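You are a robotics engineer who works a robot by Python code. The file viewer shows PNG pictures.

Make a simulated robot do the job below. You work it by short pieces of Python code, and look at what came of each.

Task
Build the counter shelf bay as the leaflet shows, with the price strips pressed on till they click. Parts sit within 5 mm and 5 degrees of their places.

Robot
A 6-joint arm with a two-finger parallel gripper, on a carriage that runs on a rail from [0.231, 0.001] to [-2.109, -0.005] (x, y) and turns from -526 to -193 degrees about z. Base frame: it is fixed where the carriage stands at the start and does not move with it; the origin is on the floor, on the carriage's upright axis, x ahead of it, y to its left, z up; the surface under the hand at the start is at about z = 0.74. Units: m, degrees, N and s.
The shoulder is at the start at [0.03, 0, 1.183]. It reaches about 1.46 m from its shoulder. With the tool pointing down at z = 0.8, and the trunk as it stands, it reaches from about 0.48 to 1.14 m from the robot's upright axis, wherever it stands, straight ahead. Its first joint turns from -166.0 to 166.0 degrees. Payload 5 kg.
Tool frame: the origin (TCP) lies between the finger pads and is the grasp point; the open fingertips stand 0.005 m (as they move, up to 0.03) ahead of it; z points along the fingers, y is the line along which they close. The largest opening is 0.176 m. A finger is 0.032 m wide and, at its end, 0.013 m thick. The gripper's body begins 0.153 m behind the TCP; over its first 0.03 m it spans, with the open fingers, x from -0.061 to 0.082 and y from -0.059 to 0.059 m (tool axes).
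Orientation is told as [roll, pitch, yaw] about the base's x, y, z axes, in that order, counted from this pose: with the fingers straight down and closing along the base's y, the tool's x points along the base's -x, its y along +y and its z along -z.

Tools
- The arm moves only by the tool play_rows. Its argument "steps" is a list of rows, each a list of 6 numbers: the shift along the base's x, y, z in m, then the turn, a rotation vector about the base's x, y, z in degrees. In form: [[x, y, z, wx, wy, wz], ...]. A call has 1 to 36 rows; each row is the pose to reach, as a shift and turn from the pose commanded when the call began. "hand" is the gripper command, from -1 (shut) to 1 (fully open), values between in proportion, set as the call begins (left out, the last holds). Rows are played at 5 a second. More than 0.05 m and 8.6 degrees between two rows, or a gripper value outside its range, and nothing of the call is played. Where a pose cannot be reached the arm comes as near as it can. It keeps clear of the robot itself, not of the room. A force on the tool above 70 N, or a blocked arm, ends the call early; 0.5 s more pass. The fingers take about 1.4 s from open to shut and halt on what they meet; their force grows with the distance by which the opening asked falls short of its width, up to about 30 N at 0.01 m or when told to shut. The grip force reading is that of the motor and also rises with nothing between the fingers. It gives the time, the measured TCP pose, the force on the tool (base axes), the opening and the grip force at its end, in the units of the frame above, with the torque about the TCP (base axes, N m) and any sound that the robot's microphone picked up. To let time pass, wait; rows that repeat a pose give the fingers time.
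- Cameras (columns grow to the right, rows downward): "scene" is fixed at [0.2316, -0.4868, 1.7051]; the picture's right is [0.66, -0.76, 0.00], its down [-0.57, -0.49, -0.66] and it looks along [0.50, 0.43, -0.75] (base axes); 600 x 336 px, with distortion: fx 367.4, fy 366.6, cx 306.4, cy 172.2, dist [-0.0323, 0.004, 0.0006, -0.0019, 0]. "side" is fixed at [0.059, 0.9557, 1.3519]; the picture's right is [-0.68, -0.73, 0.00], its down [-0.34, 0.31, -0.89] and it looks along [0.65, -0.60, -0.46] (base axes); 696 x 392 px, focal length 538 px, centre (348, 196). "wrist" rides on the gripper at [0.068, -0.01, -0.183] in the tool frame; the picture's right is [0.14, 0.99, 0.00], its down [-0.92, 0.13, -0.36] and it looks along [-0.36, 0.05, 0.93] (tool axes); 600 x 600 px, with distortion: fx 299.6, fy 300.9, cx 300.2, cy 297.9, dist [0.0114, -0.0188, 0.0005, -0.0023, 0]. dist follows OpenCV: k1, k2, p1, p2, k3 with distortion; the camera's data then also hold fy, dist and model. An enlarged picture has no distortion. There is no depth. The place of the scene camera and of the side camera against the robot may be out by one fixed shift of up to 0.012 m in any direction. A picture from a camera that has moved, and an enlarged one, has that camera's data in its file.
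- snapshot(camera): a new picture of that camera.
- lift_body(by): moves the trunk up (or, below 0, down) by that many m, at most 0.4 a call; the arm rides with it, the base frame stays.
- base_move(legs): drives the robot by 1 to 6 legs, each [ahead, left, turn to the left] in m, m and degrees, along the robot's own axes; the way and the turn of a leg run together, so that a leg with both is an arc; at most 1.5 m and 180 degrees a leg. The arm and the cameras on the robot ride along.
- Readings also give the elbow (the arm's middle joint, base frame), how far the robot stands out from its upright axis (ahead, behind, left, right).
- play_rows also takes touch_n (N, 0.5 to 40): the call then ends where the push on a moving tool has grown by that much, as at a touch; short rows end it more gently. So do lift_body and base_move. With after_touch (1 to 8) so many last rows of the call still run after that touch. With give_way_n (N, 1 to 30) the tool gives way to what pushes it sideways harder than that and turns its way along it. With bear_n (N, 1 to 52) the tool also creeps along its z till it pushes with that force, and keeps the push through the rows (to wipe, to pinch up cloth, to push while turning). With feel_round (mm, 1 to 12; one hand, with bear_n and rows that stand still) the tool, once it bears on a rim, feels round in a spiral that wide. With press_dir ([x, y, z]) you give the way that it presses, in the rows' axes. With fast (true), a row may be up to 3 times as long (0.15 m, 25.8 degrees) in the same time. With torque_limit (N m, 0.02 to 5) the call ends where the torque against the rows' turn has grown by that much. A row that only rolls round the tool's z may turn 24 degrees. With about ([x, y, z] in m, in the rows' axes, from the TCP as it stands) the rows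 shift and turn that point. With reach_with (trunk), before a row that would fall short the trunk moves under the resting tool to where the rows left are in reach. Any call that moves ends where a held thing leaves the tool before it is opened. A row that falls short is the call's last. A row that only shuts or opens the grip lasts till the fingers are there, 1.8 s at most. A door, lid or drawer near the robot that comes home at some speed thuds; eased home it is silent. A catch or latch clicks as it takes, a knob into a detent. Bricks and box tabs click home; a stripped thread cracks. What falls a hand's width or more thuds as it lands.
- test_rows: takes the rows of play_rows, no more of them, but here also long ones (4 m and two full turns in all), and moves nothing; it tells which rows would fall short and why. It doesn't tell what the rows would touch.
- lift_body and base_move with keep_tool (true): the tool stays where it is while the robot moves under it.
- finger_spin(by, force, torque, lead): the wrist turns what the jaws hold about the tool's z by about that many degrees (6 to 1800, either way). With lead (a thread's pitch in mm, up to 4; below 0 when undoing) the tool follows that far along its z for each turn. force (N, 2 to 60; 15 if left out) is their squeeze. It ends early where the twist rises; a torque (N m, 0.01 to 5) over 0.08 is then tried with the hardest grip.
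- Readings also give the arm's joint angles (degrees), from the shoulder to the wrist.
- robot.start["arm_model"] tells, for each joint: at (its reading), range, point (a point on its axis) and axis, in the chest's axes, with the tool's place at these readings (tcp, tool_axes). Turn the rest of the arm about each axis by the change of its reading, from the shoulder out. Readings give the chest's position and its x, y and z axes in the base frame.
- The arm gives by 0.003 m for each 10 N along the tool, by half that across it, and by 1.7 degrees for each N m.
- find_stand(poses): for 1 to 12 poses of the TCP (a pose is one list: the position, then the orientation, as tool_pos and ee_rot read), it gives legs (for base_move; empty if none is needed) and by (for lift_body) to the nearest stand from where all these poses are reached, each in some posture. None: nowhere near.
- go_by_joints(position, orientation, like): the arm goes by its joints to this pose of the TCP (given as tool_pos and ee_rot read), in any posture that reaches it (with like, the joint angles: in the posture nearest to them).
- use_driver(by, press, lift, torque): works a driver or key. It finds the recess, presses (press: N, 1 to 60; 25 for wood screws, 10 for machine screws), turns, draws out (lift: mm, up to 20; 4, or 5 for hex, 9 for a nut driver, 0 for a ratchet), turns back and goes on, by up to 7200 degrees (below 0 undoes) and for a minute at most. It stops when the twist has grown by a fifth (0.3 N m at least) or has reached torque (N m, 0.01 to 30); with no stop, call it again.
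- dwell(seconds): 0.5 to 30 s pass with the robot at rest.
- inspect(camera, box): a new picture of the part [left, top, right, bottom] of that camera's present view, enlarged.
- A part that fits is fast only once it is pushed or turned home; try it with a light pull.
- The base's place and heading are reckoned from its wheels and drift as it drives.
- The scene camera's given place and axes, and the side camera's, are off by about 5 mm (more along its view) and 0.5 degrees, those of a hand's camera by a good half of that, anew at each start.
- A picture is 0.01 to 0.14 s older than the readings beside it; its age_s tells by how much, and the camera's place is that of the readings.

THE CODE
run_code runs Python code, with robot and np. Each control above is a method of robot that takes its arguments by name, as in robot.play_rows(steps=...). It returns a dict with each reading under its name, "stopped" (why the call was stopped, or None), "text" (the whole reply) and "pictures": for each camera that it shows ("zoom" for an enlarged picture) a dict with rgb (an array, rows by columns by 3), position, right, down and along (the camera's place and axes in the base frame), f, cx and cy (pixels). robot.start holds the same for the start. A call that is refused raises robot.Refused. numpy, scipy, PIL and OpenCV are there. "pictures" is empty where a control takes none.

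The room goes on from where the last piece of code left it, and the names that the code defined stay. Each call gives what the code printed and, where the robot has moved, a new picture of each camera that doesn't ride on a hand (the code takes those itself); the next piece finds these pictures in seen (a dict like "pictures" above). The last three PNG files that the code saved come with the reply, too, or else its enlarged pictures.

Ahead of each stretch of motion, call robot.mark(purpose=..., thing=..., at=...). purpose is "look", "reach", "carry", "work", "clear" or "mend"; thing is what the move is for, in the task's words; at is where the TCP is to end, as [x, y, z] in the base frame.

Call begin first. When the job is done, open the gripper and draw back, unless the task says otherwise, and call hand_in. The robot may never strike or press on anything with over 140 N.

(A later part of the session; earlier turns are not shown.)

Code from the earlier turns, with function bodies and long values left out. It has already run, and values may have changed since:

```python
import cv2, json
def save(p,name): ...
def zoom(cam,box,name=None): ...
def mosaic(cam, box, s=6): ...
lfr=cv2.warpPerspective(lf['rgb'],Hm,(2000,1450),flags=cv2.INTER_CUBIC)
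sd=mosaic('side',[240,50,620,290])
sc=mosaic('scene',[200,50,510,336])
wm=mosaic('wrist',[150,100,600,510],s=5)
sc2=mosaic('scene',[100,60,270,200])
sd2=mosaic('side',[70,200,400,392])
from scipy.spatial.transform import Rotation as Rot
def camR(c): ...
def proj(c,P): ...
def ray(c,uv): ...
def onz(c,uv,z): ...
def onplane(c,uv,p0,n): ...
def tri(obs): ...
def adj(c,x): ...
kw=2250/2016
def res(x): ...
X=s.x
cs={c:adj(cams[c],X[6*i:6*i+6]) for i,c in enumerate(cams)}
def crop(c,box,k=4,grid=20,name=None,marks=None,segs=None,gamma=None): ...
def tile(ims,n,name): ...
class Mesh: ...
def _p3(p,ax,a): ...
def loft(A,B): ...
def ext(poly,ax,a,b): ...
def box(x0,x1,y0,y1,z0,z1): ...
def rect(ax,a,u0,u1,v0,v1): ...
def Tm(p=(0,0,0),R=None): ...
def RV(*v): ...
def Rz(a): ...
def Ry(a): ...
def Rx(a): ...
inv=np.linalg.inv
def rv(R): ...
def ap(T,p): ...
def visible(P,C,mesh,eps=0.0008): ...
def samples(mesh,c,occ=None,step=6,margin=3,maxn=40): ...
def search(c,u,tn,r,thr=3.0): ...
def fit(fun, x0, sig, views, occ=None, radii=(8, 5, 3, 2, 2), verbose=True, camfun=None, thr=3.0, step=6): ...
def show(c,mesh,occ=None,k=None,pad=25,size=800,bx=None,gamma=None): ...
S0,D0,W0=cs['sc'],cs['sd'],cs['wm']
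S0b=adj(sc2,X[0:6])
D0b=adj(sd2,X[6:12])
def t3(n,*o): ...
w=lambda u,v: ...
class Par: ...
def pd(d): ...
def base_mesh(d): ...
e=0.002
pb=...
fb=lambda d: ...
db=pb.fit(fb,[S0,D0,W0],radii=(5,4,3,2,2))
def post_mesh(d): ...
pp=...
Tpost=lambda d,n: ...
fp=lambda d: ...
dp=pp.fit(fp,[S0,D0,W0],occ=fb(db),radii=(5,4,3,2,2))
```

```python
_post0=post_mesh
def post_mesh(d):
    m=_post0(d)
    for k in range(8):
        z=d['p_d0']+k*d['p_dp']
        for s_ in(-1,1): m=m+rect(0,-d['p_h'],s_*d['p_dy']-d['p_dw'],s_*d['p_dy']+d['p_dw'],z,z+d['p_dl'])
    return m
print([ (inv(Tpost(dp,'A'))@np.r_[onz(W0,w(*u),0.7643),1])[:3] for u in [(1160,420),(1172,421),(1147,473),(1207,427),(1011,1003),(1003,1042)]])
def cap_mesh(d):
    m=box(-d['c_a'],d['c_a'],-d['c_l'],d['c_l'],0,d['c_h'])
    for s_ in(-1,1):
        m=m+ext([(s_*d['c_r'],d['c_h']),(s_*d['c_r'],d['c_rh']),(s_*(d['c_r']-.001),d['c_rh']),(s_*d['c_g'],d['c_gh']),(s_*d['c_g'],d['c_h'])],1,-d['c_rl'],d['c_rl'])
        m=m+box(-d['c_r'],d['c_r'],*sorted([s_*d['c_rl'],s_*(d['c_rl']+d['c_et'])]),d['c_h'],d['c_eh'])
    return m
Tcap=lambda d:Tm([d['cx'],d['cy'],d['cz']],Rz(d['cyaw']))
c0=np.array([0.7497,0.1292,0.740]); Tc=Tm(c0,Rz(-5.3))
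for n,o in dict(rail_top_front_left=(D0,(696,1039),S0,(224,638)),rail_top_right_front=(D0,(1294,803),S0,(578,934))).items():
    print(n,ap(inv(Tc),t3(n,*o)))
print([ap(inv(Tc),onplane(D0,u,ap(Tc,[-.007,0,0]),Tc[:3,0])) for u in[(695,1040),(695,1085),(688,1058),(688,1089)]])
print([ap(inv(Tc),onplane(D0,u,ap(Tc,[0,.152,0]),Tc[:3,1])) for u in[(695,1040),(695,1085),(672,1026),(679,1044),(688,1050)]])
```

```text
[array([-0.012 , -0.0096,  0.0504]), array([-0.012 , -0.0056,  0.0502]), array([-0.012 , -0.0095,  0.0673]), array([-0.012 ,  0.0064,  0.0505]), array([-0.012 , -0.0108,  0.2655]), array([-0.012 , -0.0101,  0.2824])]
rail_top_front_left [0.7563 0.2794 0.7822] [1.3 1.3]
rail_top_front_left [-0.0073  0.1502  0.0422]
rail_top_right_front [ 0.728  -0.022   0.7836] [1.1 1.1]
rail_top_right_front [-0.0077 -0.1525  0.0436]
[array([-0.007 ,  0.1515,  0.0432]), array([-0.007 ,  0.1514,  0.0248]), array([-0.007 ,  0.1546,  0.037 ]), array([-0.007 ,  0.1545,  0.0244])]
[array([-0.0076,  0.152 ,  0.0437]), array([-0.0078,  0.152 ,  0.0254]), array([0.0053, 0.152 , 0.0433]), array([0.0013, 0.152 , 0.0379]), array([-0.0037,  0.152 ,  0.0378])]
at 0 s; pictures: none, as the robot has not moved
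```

```python
e=0.002;e1=0.001
pp.add(p_d0=(.0502,e1),p_dp=(.0307,.0005),p_dy=(.008,e1),p_dw=(.002,e1),p_dl=(.017,e1))
dp=pp.fit(fp,[S0,D0,W0],occ=fb(db),radii=(5,4,3,2,2));pd(dp)
pc=Par().add(cx=(.7497,e),cy=(.1292,e),cz=(.740,e1),cyaw=(-5.3,1),c_a=(.018,e),c_l=(.185,e),c_h=(.024,e),c_r=(.007,e1),c_rh=(.043,e),c_g=(.002,e1),c_gh=(.037,e1),c_rl=(.1515,e1),c_et=(.004,e1),c_eh=(.037,e1))
fc=lambda d:cap_mesh(d).T(Tcap(d))
dc=pc.fit(fc,[S0,D0,W0],radii=(5,4,3,2,2));pd(dc)
# panel: frame at bottom centre, x back
def panel_mesh(d): return box(-d['n_t'],d['n_t'],-d['n_w'],d['n_w'],0,d['n_h'])
Tz=lambda d,n:Tm([d[n+'x'],d[n+'y'],d[n+'z']],Rz(d[n+'yaw']))
pn=Par().add(nx=(1.1085,e),ny=(.116,e),nz=(.742,e),nyaw=(-2.6,1),n_t=(.0018,.0005),n_w=(.151,e),n_h=(.248,e))
fn=lambda d:panel_mesh(d).T(Tz(d,'n'))
dn=pn.fit(fn,[S0,D0,W0],occ=fb(db),radii=(6,4,3,2,2));pd(dn)
def sign_mesh(d): return box(-d['g_t'],d['g_t'],-d['g_w'],d['g_w'],0,d['g_h'])
pg=Par().add(gx=(1.1235,e),gy=(-.269,e),gz=(.743,e),gyaw=(0.4,1),g_t=(.0018,.0005),g_w=(.15,e),g_h=(.075,e))
fg=lambda d:sign_mesh(d).T(Tz(d,'g'))
dg=pg.fit(fg,[S0,D0,W0],occ=fb(db),radii=(6,4,3,2,2));pd(dg)
# strip: frame at top centre of front face
def strip_mesh(d):
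    m=ext([(0,0),(d['s_d'],0),(d['s_d'],-d['s_hb']),(d['s_d']-d['s_tb'],-d['s_hb']),(d['s_d']-d['s_tb'],-d['s_tt']),(d['s_tf'],-d['s_tt']),(d['s_tf'],-d['s_h']),(0,-d['s_h'])],1,-d['s_l'],d['s_l'])
    for k in(-1,0,1):
        m=m+rect(0,0,k*d['s_p']-d['s_a'],k*d['s_p']+d['s_a'],-d['s_z0'],-d['s_z1'])
    return m
T1=Tm([.9504,-.2613,.7788],Rz(2.4))
print([ap(inv(T1),onplane(D0,u,T1[:3,3],T1[:3,0])) for u in[(1028,608),(1026,648),(1108,574),(1184,540),(1256,508),(985,616)]])
print([ap(inv(T1),onplane(D0,u,ap(T1,[0,.18,0]),T1[:3,1])) for u in[(985,617),(969,610),(968,634),(972,635),(973,621),(981,624),(981,655)]])
tile([show(c,fc(dc),size=900) for c in(S0,D0)]+[show(D0,fn(dn),fb(db),size=700),show(D0,fg(dg),fb(db),size=700)],2,'a.png')
```

```text
fit: [('682/1181', 0.77), ('839/1242', 0.66), ('1422/1624', 0.16)]
{'Ax': 0.5847, 'Ay': -0.0971, 'Az': 0.7524, 'Ayaw': 0.2948, 'Bx': 0.5842, 'By': -0.1707, 'Bz': 0.7523, 'Byaw': -2.9806, 'p_h': 0.0121, 'p_f': 0.0114, 'p_L': 0.3104, 'p_zs': 0.042, 'p_c0': 0.0026, 'p_c1': 0.0055, 'p_fw': 0.0181, 'p_fz0': 0.0439, 'p_fz1': 0.2844, 'p_k1': 0.0981, 'p_k2': 0.2034, 'p_kh': 0.0301, 'p_kd': 0.036, 'p_kw': 0.006, 'p_d0': 0.05, 'p_dp': 0.0308, 'p_dy': 0.008, 'p_dw': 0.002, 'p_dl': 0.017}
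 fit: [('292/460', 0.51), ('358/429', 0.43), ('378/465', 0.18)]
{'cx': 0.7495, 'cy': 0.1286, 'cz': 0.7398, 'cyaw': -5.4769, 'c_a': 0.018, 'c_l': 0.1851, 'c_h': 0.0241, 'c_r': 0.0068, 'c_rh': 0.043, 'c_g': 0.0022, 'c_gh': 0.0373, 'c_rl': 0.1519, 'c_et': 0.0038, 'c_eh': 0.0368}
 fit: [('48/240', 1.33), ('135/225', 0.49), ('61/115', 0.45)]
{'nx': 1.106, 'ny': 0.1167, 'nz': 0.7413, 'nyaw': -2.6862, 'n_t': 0.0009, 'n_w': 0.1516, 'n_h': 0.2503}
 fit: [('31/164', 1.35), ('117/184', 0.41), ('139/173', 0.08)]
{'gx': 1.1227, 'gy': -0.2691, 'gz': 0.7449, 'gyaw': 0.0466, 'g_t': 0.002, 'g_w': 0.1505, 'g_h': 0.0743}
[array([ 0.    ,  0.1495, -0.0048]), array([ 0.    ,  0.1493, -0.0249]), array([ 0.    ,  0.0891, -0.0057]), array([ 0.    ,  0.0289, -0.0057]), array([ 0.    , -0.031 , -0.0058]), array([0.    , 0.1811, 0.0009])]
[array([ 0.0009,  0.18  , -0.0002]), array([0.0103, 0.18  , 0.0004]), array([ 0.0102,  0.18  , -0.0114]), array([ 0.0078,  0.18  , -0.0112]), array([ 0.0076,  0.18  , -0.0042]), array([ 0.0029,  0.18  , -0.0043]), array([ 0.002 ,  0.18  , -0.0194])]
at 0 s; pictures: a.png
```

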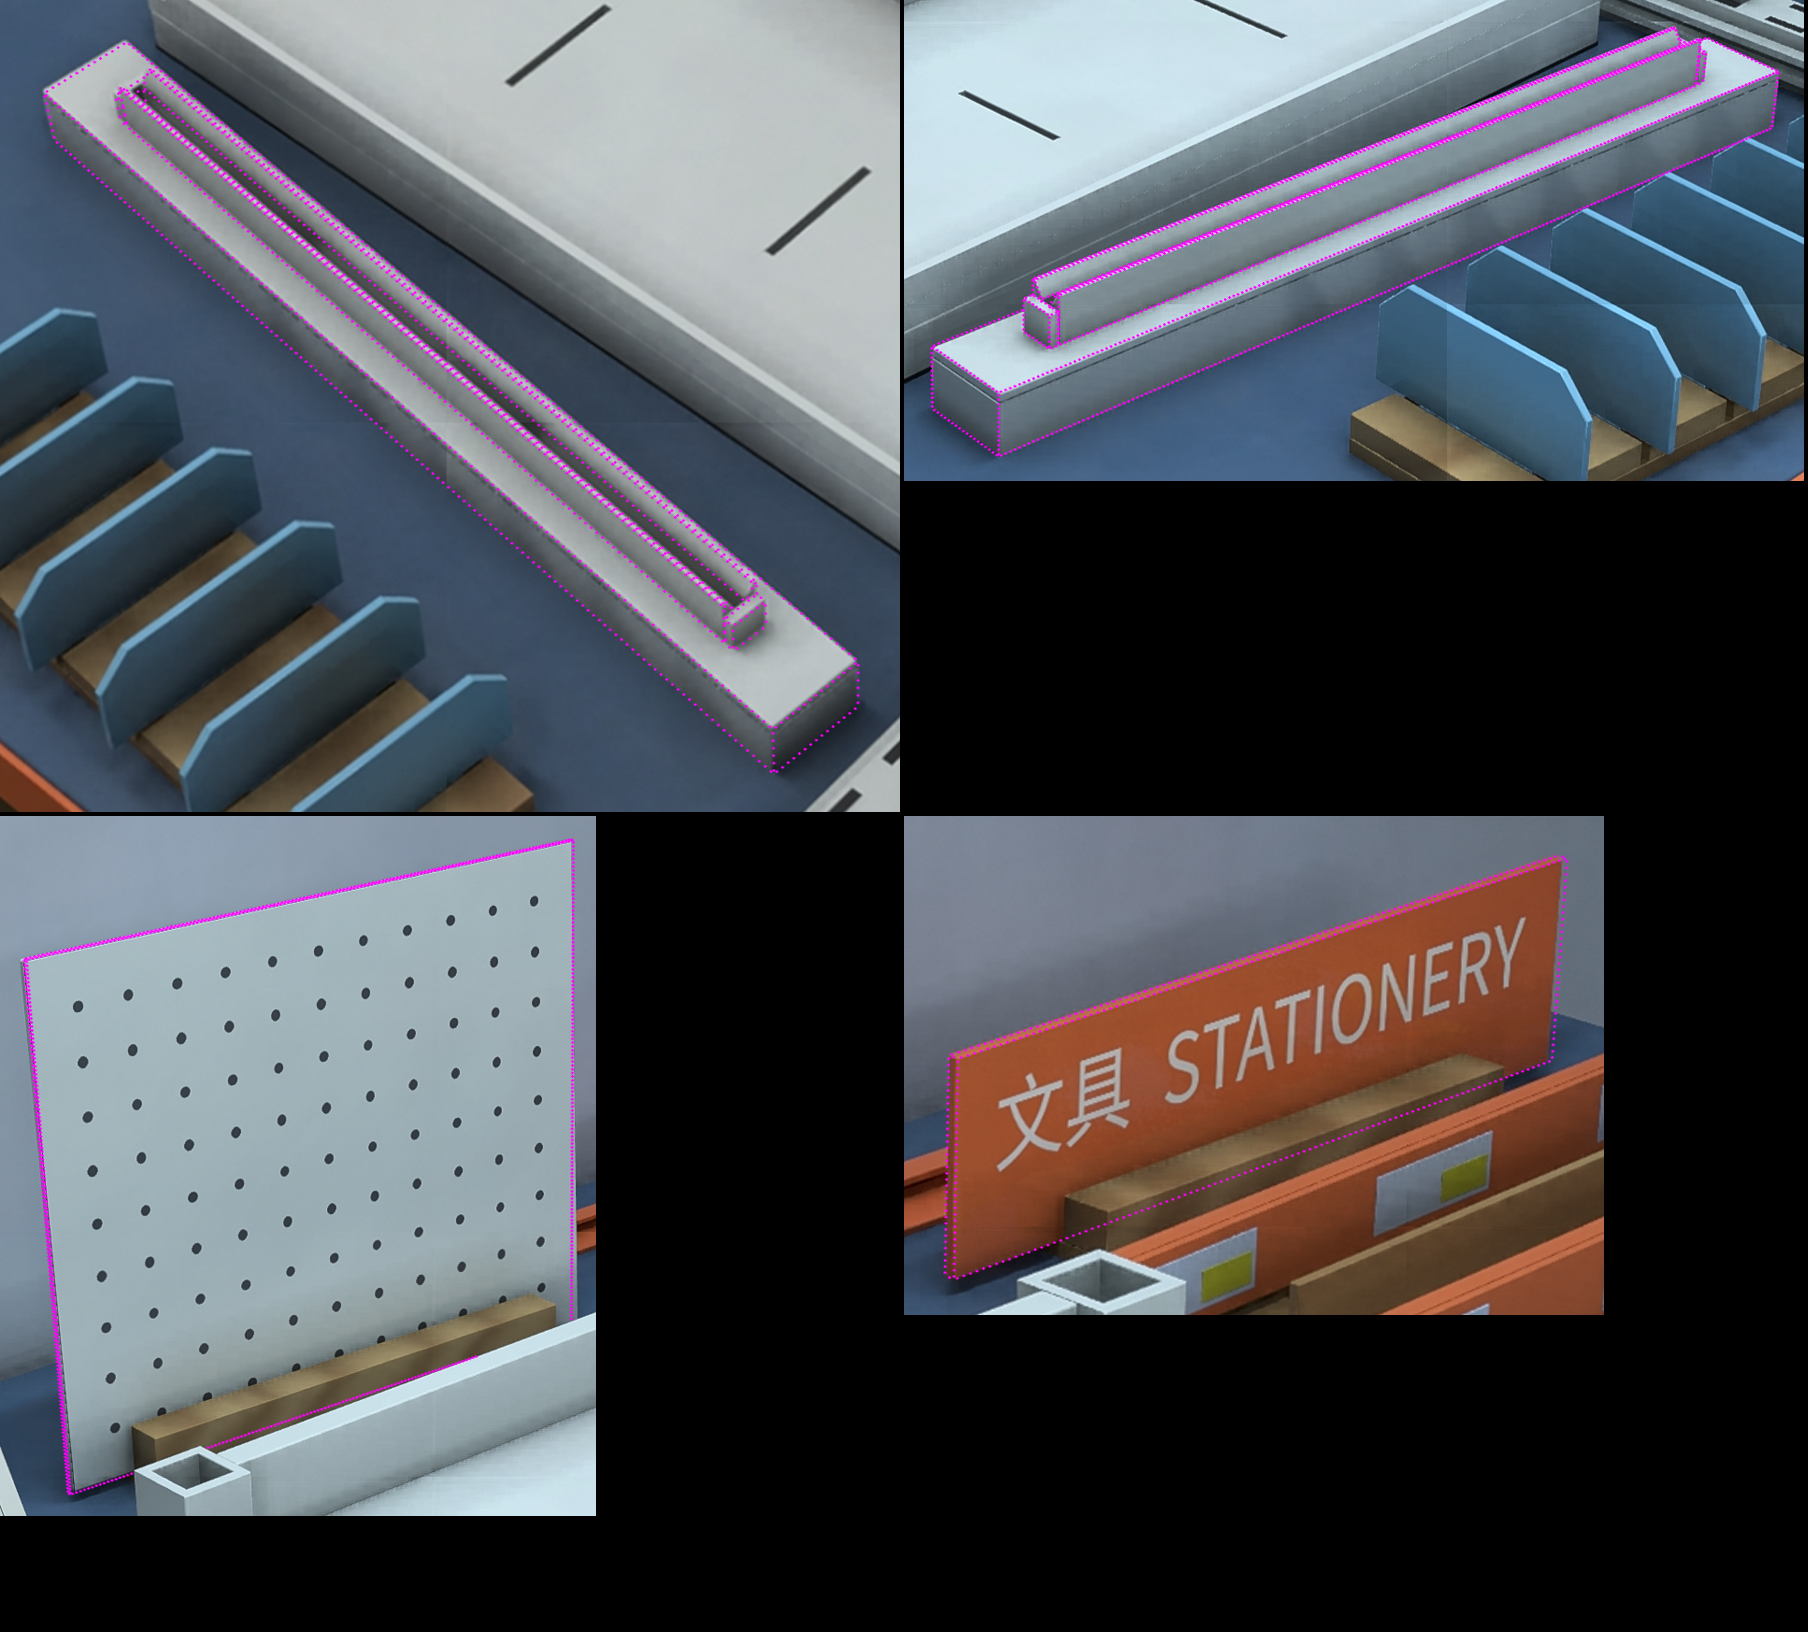

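```python
def T6(d,n): return Tm([d[n+'x'],d[n+'y'],d[n+'z']],Rz(d[n+'yaw'])@Ry(d.get(n+'pit',0))@Rx(d.get(n+'rol',0)))
def add6(p,n,pos,yaw,pit=None,rol=None,e=0.002):
    k={n+'x':(pos[0],e),n+'y':(pos[1],e),n+'z':(pos[2],e),n+'yaw':(yaw,1)}
    if pit is not None:k[n+'pit']=(pit,1.5)
    if rol is not None:k[n+'rol']=(rol,1.5)
    return p.add(**k)
ps=Par(); add6(ps,'s1',[.9498,-.2613,.7788],2.4,0); add6(ps,'s2',[1.0408,-.2589,.7785],2.4,0)
ps.add(s_d=(.0097,e1),s_hb=(.0115,e1),s_tb=(.0024,.0005),s_tt=(.004,.0005),s_tf=(.0025,.0005),s_h=(.03,e),s_l=(.18,e),s_p=(.12,e1),s_a=(.03,e1),s_z0=(.0055,e1),s_z1=(.0255,e1))
fs=lambda d:strip_mesh(d).T(T6(d,'s1'))+strip_mesh(d).T(T6(d,'s2'))
ds=ps.fit(fs,[S0,D0,W0],occ=fb(db),radii=(5,4,3,2,2));pd(ds)
def brk_mesh(d):
    L=d['k_L'];h=d['k_h']
    return ext([(0,0),(-d['k_t0'],0),(-d['k_t0'],d['k_th']),(-d['k_t1'],d['k_th']),(-d['k_t1'],0),(-L,0),(-L,-d['k_fh']),(-L+d['k_ch'],-h),(-d['k_w0'],-h),(-d['k_w1'],-d['k_H']),(0,-d['k_H'])],1,-d['k_t'],d['k_t'])
pk=Par()
for i in range(4): add6(pk,f'k{i}',np.array([.7915,-.2901,.7968])+i/3*np.array([-.0337,-.1033,0]),-17.8,-2.5,0)
pk.add(k_L=(.138,e),k_h=(.022,e),k_t0=(.06,e),k_t1=(.08,e),k_th=(.0095,e1),k_fh=(.01,e),k_ch=(.02,.004),k_w0=(.02,e),k_w1=(.016,e),k_H=(.052,.004),k_t=(.0025,.0005))
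fk=lambda d:sum([brk_mesh(d).T(T6(d,f'k{i}')) for i in range(4)],Mesh())
Tr=Tm([.7915,-.2901,0],Rz(-17.8))
rack=Mesh()
for i in range(-1,4): rack=rack+box(-.118,-.026,-.0362*(i+1)+.003,-.0362*i-.003,.745,.777).T(Tr)
dk=pk.fit(fk,[S0,D0,W0],occ=rack,radii=(5,4,3,2,2));pd(dk)
def div_mesh(d):
    a=d['v_a'];c=d['v_c'];h=d['v_h']
    return ext([(-a,0),(-a,h-c),(-a+c,h),(a-c,h),(a,h-c),(a,0),(d['v_b0'],0),(d['v_b1'],-d['v_th']),(-d['v_b1'],-d['v_th']),(-d['v_b0'],0)],1,-d['v_t'],d['v_t'])
pv=Par()
for i in range(6): add6(pv,f'v{i}',np.array([.6365,.2128,.757])+i/5*np.array([-.016,-.1992,0]),-4.7,None,0)
pv.add(v_a=(.0455,e),v_c=(.012,e),v_h=(.04,e),v_b0=(.025,.00001),v_b1=(.022,.00001),v_th=(.012,.00001),v_t=(.0015,.0005))
fv=lambda d:sum([div_mesh(d).T(T6(d,f'v{i}')) for i in range(6)],Mesh())
rackv=box(-.035,.035,-.225,.025,.74,.7565).T(Tm([.6365,.2128,0],Rz(-4.7)))
dv=pv.fit(fv,[S0,D0,W0],occ=rackv,radii=(5,4,3,2,2));pd(dv)
def shelf_mesh(d):
    x0,x1,x2,w1,w2=d['h_x0'],d['h_x1'],d['h_x2'],d['h_w'],d['h_w2']
    m=ext([(x0,-w1),(x1,-w1),(x1,-w2),(x2,-w2),(x2,w2),(x1,w2),(x1,w1),(x0,w1)],2,-d['h_t'],0)+box(x0,x0+d['h_lt'],-w1,w1,0,d['h_lh'])
    for s_ in(-1,1):
        m=m+rect(2,0,-d['h_a'],d['h_a'],s_*d['h_y']-d['h_b'],s_*d['h_y']+d['h_b'])+rect(2,0,d['h_s0'],d['h_s1'],s_*d['h_sy']-d['h_sw'],s_*d['h_sy']+d['h_sw'])
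    return m
ph=Par(); add6(ph,'h1',[.8796,.5785,.763],-4.1); add6(ph,'h0',[.648,.5775,.7635],-1.5)
ph.add(h_x0=(-.079,e),h_x1=(.044,e),h_x2=(.074,e),h_w=(.181,e),h_w2=(.1445,e),h_t=(.01,e1),h_lt=(.004,e1),h_lh=(.01,e1),h_a=(.012,e),h_y=(.1655,e1),h_b=(.004,e1),h_s0=(-.043,e),h_s1=(.007,e),h_sy=(.06,e1),h_sw=(.0017,.0005))
fh=lambda d:shelf_mesh(d).T(T6(d,'h0'))+shelf_mesh(d).T(T6(d,'h1'))
dh=ph.fit(fh,[S0b,D0b],radii=(8,6,4,3,2,2));pd(dh)
tile([show(c,fk(dk),rack,size=650) for c in(S0,D0,W0)]+[show(c,fv(dv),rackv,size=650) for c in(S0,D0,W0)],3,'a.png')
tile([show(c,fs(ds),fb(db),size=900) for c in(S0,D0)]+[show(c,fh(dh),size=900) for c in(S0b,D0b)],2,'b.png')
```

```text
fit: [('331/520', 0.63), ('357/453', 0.36), ('639/639', 0.1)]
{'s1x': 0.9485, 's1y': -0.2614, 's1z': 0.7794, 's1yaw': 2.1417, 's1pit': -0.2266, 's2x': 1.0389, 's2y': -0.258, 's2z': 0.7791, 's2yaw': 2.133, 's2pit': -0.4469, 's_d': 0.0109, 's_hb': 0.0115, 's_tb': 0.0024, 's_tt': 0.004, 's_tf': 0.0027, 's_h': 0.0293, 's_l': 0.1805, 's_p': 0.1205, 's_a': 0.0301, 's_z0': 0.0045, 's_z1': 0.0251}
 fit: [('418/467', 0.53), ('323/368', 0.44), ('757/896', 0.34)]
{'k0x': 0.7913, 'k0y': -0.2909, 'k0z': 0.7972, 'k0yaw': -17.9534, 'k0pit': -2.4936, 'k0rol': -0.1539, 'k1x': 0.7802, 'k1y': -0.3252, 'k1z': 0.7973, 'k1yaw': -17.9408, 'k1pit': -2.5085, 'k1rol': 1.5692, 'k2x': 0.769, 'k2y': -0.3597, 'k2z': 0.7973, 'k2yaw': -18.0152, 'k2pit': -2.4858, 'k2rol': 0.1659, 'k3x': 0.7578, 'k3y': -0.394, 'k3z': 0.7972, 'k3yaw': -18.0093, 'k3pit': -2.4786, 'k3rol': -0.3012, 'k_L': 0.1382, 'k_h': 0.0218, 'k_t0': 0.0599, 'k_t1': 0.08, 'k_th': 0.0092, 'k_fh': 0.0111, 'k_ch': 0.0206, 'k_w0': 0.0205, 'k_w1': 0.0164, 'k_H': 0.0512, 'k_t': 0.0019}
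 fit: [('135/434', 1.06), ('571/617', 0.26), ('557/751', 0.18)]
{'v0x': 0.6364, 'v0y': 0.2131, 'v0z': 0.7571, 'v0yaw': -4.0646, 'v0rol': -0.5129, 'v1x': 0.6332, 'v1y': 0.1727, 'v1z': 0.7563, 'v1yaw': -4.5486, 'v1rol': 0.258, 'v2x': 0.6296, 'v2y': 0.1326, 'v2z': 0.7568, 'v2yaw': -4.9336, 'v2rol': -1.0697, 'v3x': 0.6267, 'v3y': 0.0928, 'v3z': 0.7564, 'v3yaw': -4.7016, 'v3rol': -0.0056, 'v4x': 0.6235, 'v4y': 0.0529, 'v4z': 0.7563, 'v4yaw': -4.7299, 'v4rol': 0.0308, 'v5x': 0.6204, 'v5y': 0.0129, 'v5z': 0.7563, 'v5yaw': -4.7589, 'v5rol': -0.0195, 'v_a': 0.0454, 'v_c': 0.0118, 'v_h': 0.0395, 'v_b0': 0.025, 'v_b1': 0.022, 'v_th': 0.012, 'v_t': 0.0015}
 fit: [('430/849', 0.51), ('841/1051', 0.2)]
{'h1x': 0.8788, 'h1y': 0.5791, 'h1z': 0.7639, 'h1yaw': -3.9334, 'h0x': 0.6454, 'h0y': 0.5789, 'h0z': 0.766, 'h0yaw': -1.3973, 'h_x0': -0.0791, 'h_x1': 0.0432, 'h_x2': 0.0728, 'h_w': 0.1806, 'h_w2': 0.1445, 'h_t': 0.0101, 'h_lt': 0.004, 'h_lh': 0.01, 'h_a': 0.0109, 'h_y': 0.1654, 'h_b': 0.0035, 'h_s0': -0.0433, 'h_s1': 0.0072, 'h_sy': 0.0601, 'h_sw': 0.0018}
at 0 s; pictures: a.png, b.png
```

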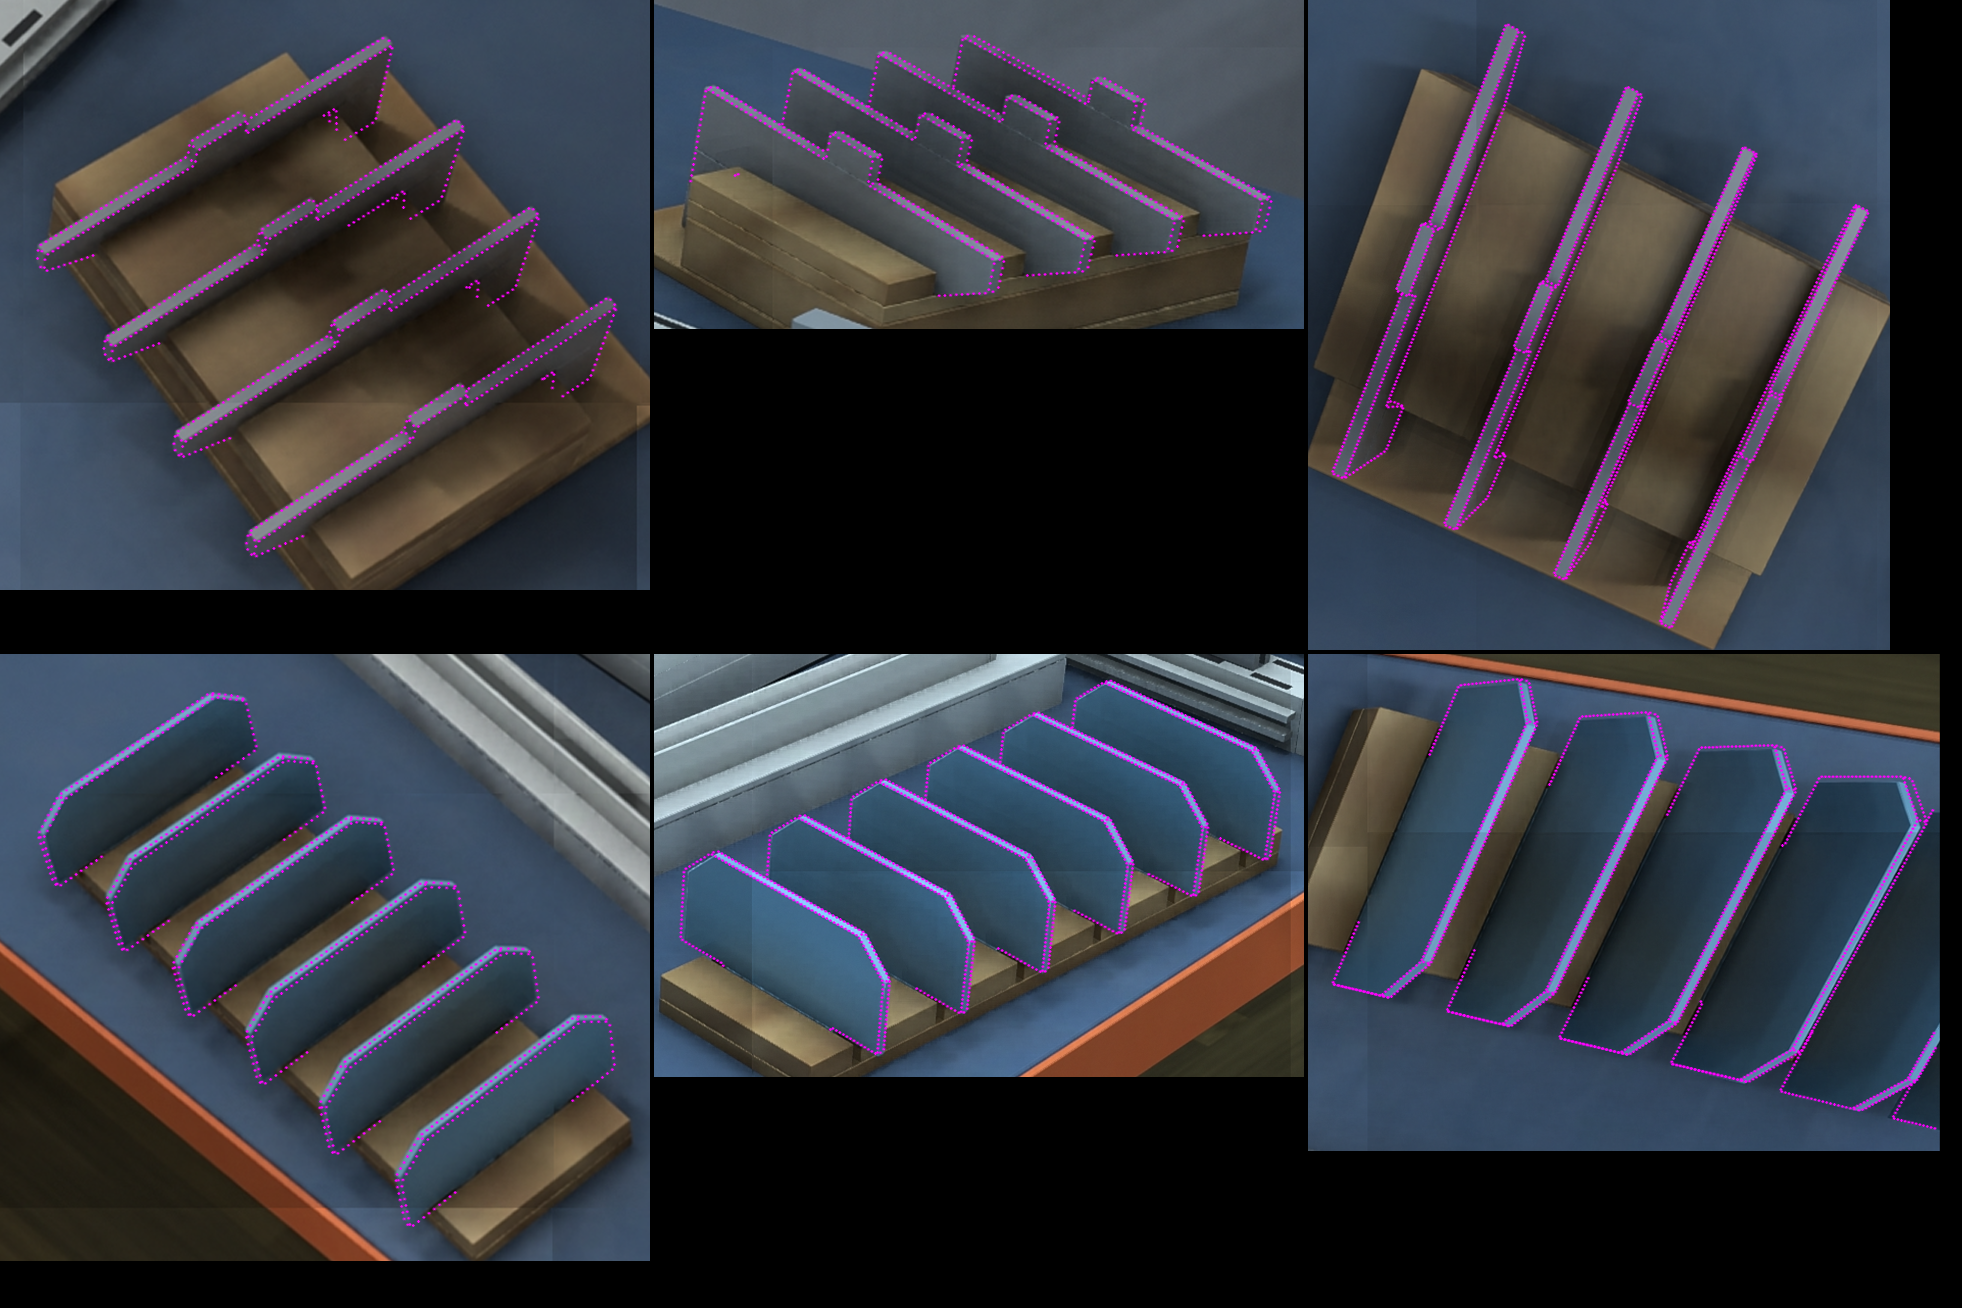

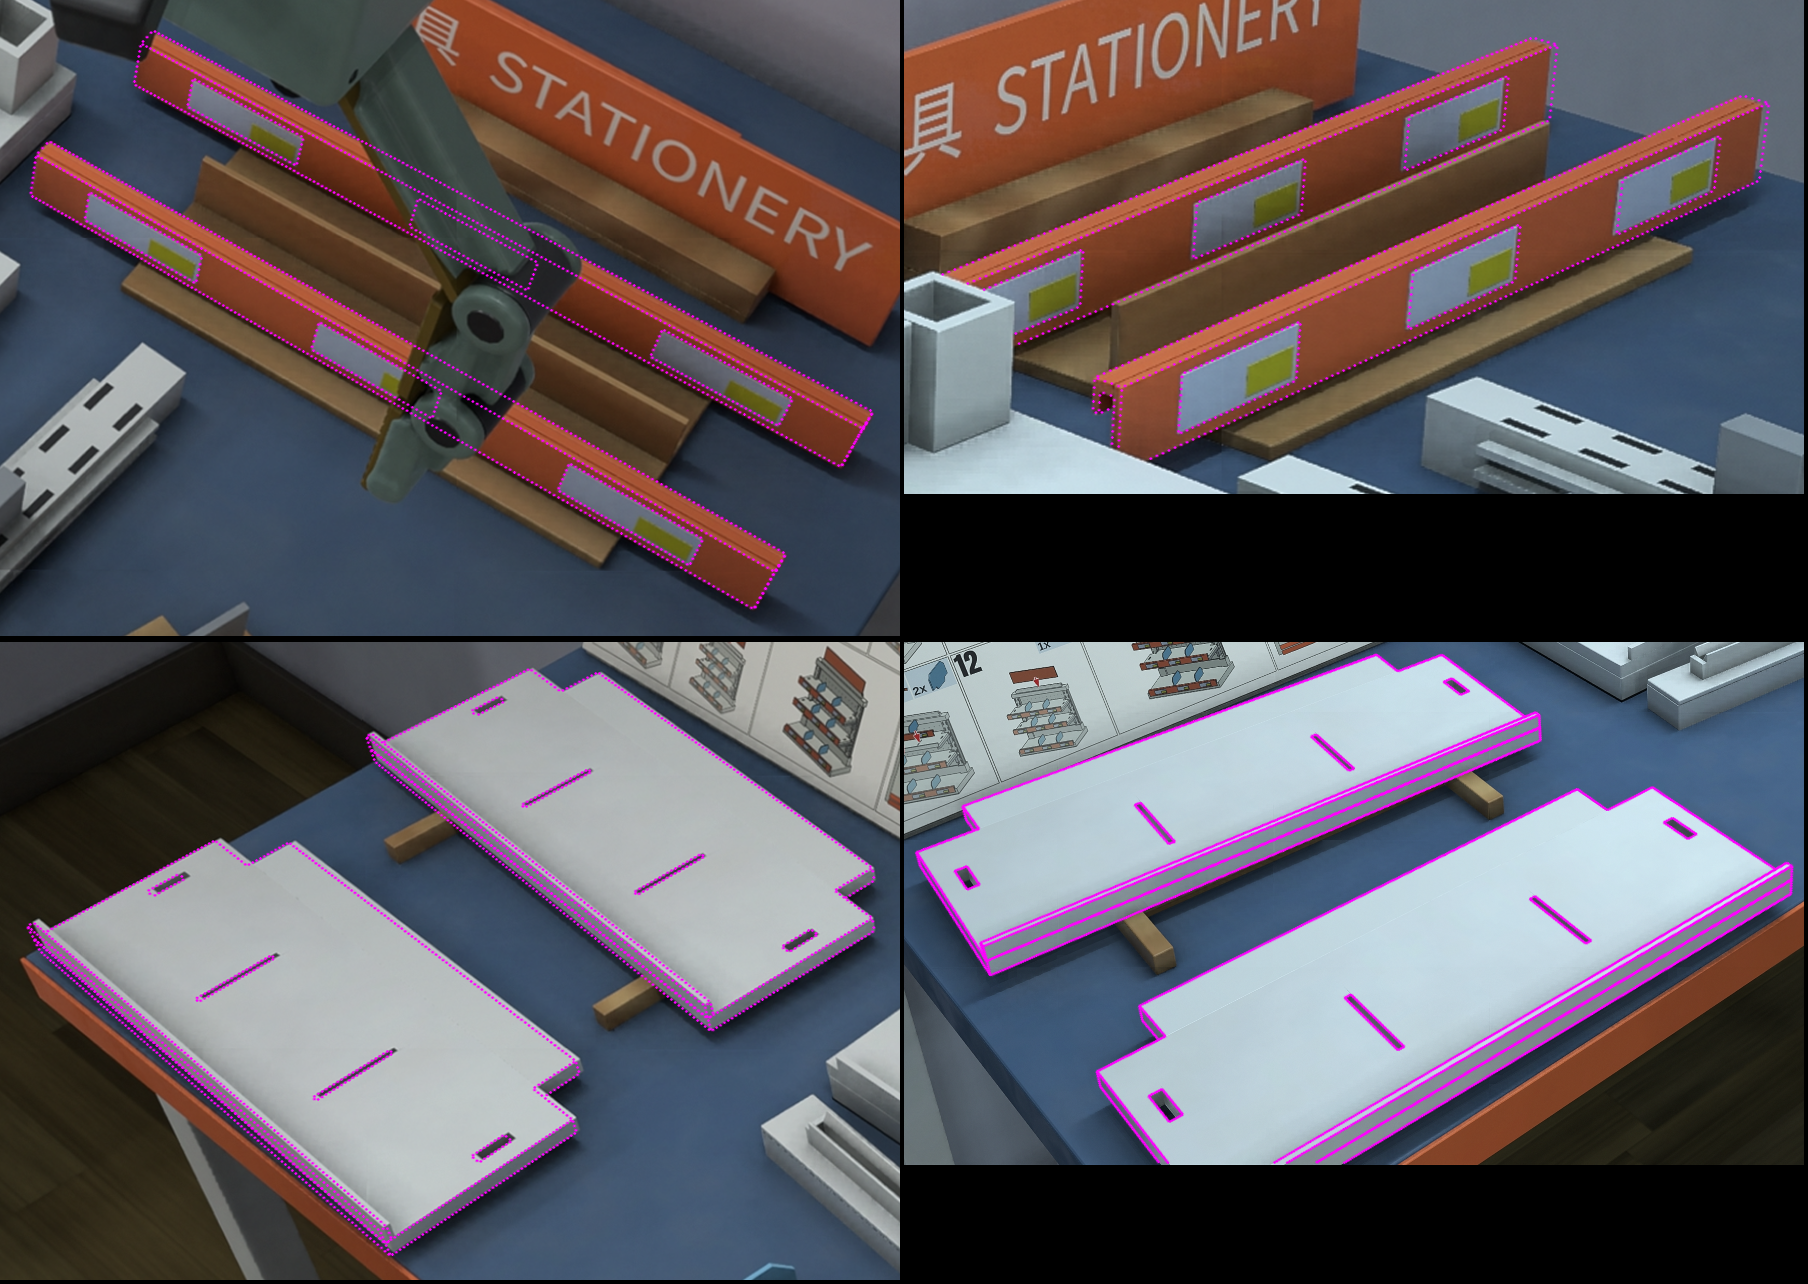

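```python
import time
DIM={}
for d in(db,dp,dc,dn,dg,ds,dk,dv,dh): DIM.update({k:v for k,v in d.items() if '_' in k})
DIM.update(b_x0=-.1755,b_x1=.0245,b_w=.19,b_sy=.165,b_sh=.04,b_sly=.06,b_lw=.18,b_lh=.01,b_lt=.004,p_h=.012,p_L=.31,p_fw=.018,p_k1=.098,p_k2=.203,p_kh=.03,c_l=.185,c_h=.024,s_l=.18,s_p=.12,s_a=.03,k_L=.138,k_t0=.06,k_t1=.08,k_t=.002,v_a=.045,v_h=.04,v_c=.012,h_w=.18,h_y=.165,h_sy=.06,h_w2=.144,h_t=.01,n_t=.0015,n_h=.25,g_w=.15,g_h=.075)
RAW={'sc':sc,'sd':sd,'wm':wm,'sc2':sc2,'sd2':sd2}
pj=Par()
for d in(db,dp,dc,dn,dg,ds,dk,dv,dh):
    pj.add(**{k:(v,0.002 if k[-1] in 'xyz' else 1.) for k,v in d.items() if '_' not in k})
pj.add(npit=(0,1.),gpit=(0,1.),nrol=(0,.1),n_w=(.151,.001),s_h=(.03,.001),s_d=(.0105,.001),b_x0=(-.1755,.001),b_x1=(.0245,.001),h_x0=(-.079,.001),h_x1=(.043,.001),h_x2=(.073,.001),p_d0=(.05,.0005),p_dp=(.0308,.0002))
for c,x,sg in(('S',X[0:6],[.006]*3+[.006]*3),('D',X[6:12],[.006]*3+[.006]*3),('W',X[12:18],[.0002]*3+[.003]*3)):
    pj.add(**{f'{c}c{i}':(x[i],sg[i]) for i in range(6)})
cx_=lambda d,c:np.array([d[f'{c}c{i}'] for i in range(6)])
def allmesh(d):
    d={**DIM,**d}
    return fb(d)+fp(d)+fc(d)+panel_mesh(d).T(T6(d,'n'))+sign_mesh(d).T(T6(d,'g'))+fs(d)+fk(d)+fv(d)+fh(d)
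def cf(d): return [adj(sc,cx_(d,'S')),adj(sd,cx_(d,'D')),adj(wm,cx_(d,'W')),adj(sc2,cx_(d,'S')),adj(sd2,cx_(d,'D'))]
t0=time.time()
dj=pj.fit(allmesh,[sc,sd,wm,sc2,sd2],camfun=cf,occ=rack+rackv,radii=(5,4,3,3,2,2),step=10);pd(dj);print(time.time()-t0)
```

```text
fit: [('2697/3391', 0.23), ('2942/3416', 0.26), ('3285/4060', 0.19), ('906/1113', 0.17), ('988/1163', 0.12)]
{'bx': 0.9775, 'by': 0.1287, 'bz': 0.7707, 'byaw': 0.0468, 'Ax': 0.5846, 'Ay': -0.0975, 'Az': 0.7528, 'Ayaw': 0.3626, 'Bx': 0.5842, 'By': -0.1711, 'Bz': 0.7527, 'Byaw': -2.91, 'cx': 0.7488, 'cy': 0.1282, 'cz': 0.7406, 'cyaw': -5.401, 'nx': 1.1044, 'ny': 0.1165, 'nz': 0.7429, 'nyaw': -2.5197, 'gx': 1.1219, 'gy': -0.2687, 'gz': 0.7459, 'gyaw': 0.1707, 's1x': 0.9479, 's1y': -0.2613, 's1z': 0.7803, 's1yaw': 2.2522, 's1pit': -0.362, 's2x': 1.0379, 's2y': -0.2577, 's2z': 0.7804, 's2yaw': 2.2495, 's2pit': -0.5236, 'k0x': 0.7911, 'k0y': -0.2908, 'k0z': 0.7981, 'k0yaw': -17.9022, 'k0pit': -2.783, 'k0rol': 0.1747, 'k1x': 0.7801, 'k1y': -0.3251, 'k1z': 0.7981, 'k1yaw': -17.9053, 'k1pit': -2.8024, 'k1rol': 1.3147, 'k2x': 0.769, 'k2y': -0.3595, 'k2z': 0.798, 'k2yaw': -17.9385, 'k2pit': -2.7634, 'k2rol': 0.0981, 'k3x': 0.7579, 'k3y': -0.3938, 'k3z': 0.7979, 'k3yaw': -17.9028, 'k3pit': -2.7149, 'k3rol': -0.4665, 'v0x': 0.6365, 'v0y': 0.212, 'v0z': 0.7558, 'v0yaw': -4.5957, 'v0rol': -0.0113, 'v1x': 0.6332, 'v1y': 0.1726, 'v1z': 0.7558, 'v1yaw': -4.56, 'v1rol': 0.6319, 'v2x': 0.6302, 'v2y': 0.1321, 'v2z': 0.7558, 'v2yaw': -4.7075, 'v2rol': -0.2828, 'v3x': 0.6269, 'v3y': 0.0926, 'v3z': 0.7557, 'v3yaw': -4.6435, 'v3rol': 0.2115, 'v4x': 0.6237, 'v4y': 0.0527, 'v4z': 0.7557, 'v4yaw': -4.644, 'v4rol': 0.2406, 'v5x': 0.6205, 'v5y': 0.0127, 'v5z': 0.7557, 'v5yaw': -4.6837, 'v5rol': 0.0033, 'h1x': 0.8781, 'h1y': 0.5766, 'h1z': 0.7649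, 'h1yaw': -4.0165, 'h0x': 0.6473, 'h0y': 0.5765, 'h0z': 0.765, 'h0yaw': -1.4513, 'npit': -0.463, 'gpit': -0.803, 'nrol': 0.0315, 'n_w': 0.1509, 's_h': 0.0293, 's_d': 0.0109, 'b_x0': -0.1749, 'b_x1': 0.0248, 'h_x0': -0.079, 'h_x1': 0.0432, 'h_x2': 0.0728, 'p_d0': 0.0499, 'p_dp': 0.0307, 'Sc0': 0.0016, 'Sc1': -0.0024, 'Sc2': 0.0015, 'Sc3': 0.0002, 'Sc4': -0.0017, 'Sc5': -0.0035, 'Dc0': 0.0038, 'Dc1': -0.0021, 'Dc2': 0.0005, 'Dc3': 0.0024, 'Dc4': 0.0006, 'Dc5': -0.0081, 'Wc0': -0.0004, 'Wc1': 0.0003, 'Wc2': -0.0009, 'Wc3': -0.0018, 'Wc4': 0.0065, 'Wc5': 0.0037}
28.000733137130737
at 0 s; pictures: none, as the robot has not moved
```

```python
DIM.update({k:v for k,v in dj.items() if '_' in k})
CAL={'scene':cx_(dj,'S'),'side':cx_(dj,'D')}
S0,D0,W0,S0b,D0b=cf(dj)
R0=np.diag([-1.,1,-1])
def Tread(r):
    return Tm(r['tool_pos'],Rot.from_euler('xyz',r['ee_rot'],degrees=True).as_matrix()@R0)
Ts=Tread(robot.start)
print(robot.start['tool_pos'],robot.start['ee_rot'])
gd=adj(mosaic('side',[480,0,596,80]),CAL['side'])
save(crop(gd,[0,0,696,480],2,50),'a.png')
tile([crop(S0,[720,480,960,820],3),crop(S0,[1130,700,1400,1070],3)],2,'b.png')
# table edges, strip 3
for n,c,u in [('tab near-left',S0b,(94,421)),('tab front',S0b,(612,838)),('tab left',S0b,(300,308)),('tab front r',S0,(1010,1712)),('tab back-left',D0,(0,0))]: print(n,onz(c,u,.7407))
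print('strip3',[onz(W0,w(*u),z) for u,z in[((860,1570),.7434),((1060,1591),.7434),((864,1610),.7516),((1075,1632),.7516),((866,1631),.7516),((1080,1655),.7516)]])
print(onz(S0,(1499,744),.7516))
print('sign stand',[onz(W0,w(*u),z) for u,z in[((303,1428),.771),((748,1472),.771),((302,1460),.771)]])
```

```text
[0.7114, -0.2575, 1.0499] [0.1, 0.0, 0.0]
tab near-left [0.5627 0.7776 0.7407]
tab front [0.5669 0.2511 0.7407]
tab left [0.7165 0.776  0.7407]
tab front r [ 0.5686 -0.4077  0.7407]
tab back-left [ 2.4736 -0.5539  0.7407]
strip3 [array([ 1.167 , -0.1016,  0.7434]), array([ 1.1667, -0.0024,  0.7434]), array([ 1.1832, -0.0976,  0.7516]), array([1.183 , 0.0069, 0.7516]), array([ 1.1967, -0.094 ,  0.7516]), array([1.1976, 0.0131, 0.7516])]
[ 1.1941 -0.3181  0.7516]
sign stand [array([ 1.0909, -0.3668,  0.771 ]), array([ 1.0879, -0.171 ,  0.771 ]), array([ 1.1088, -0.3664,  0.771 ])]
at 0 s; pictures: a.png, b.png
```

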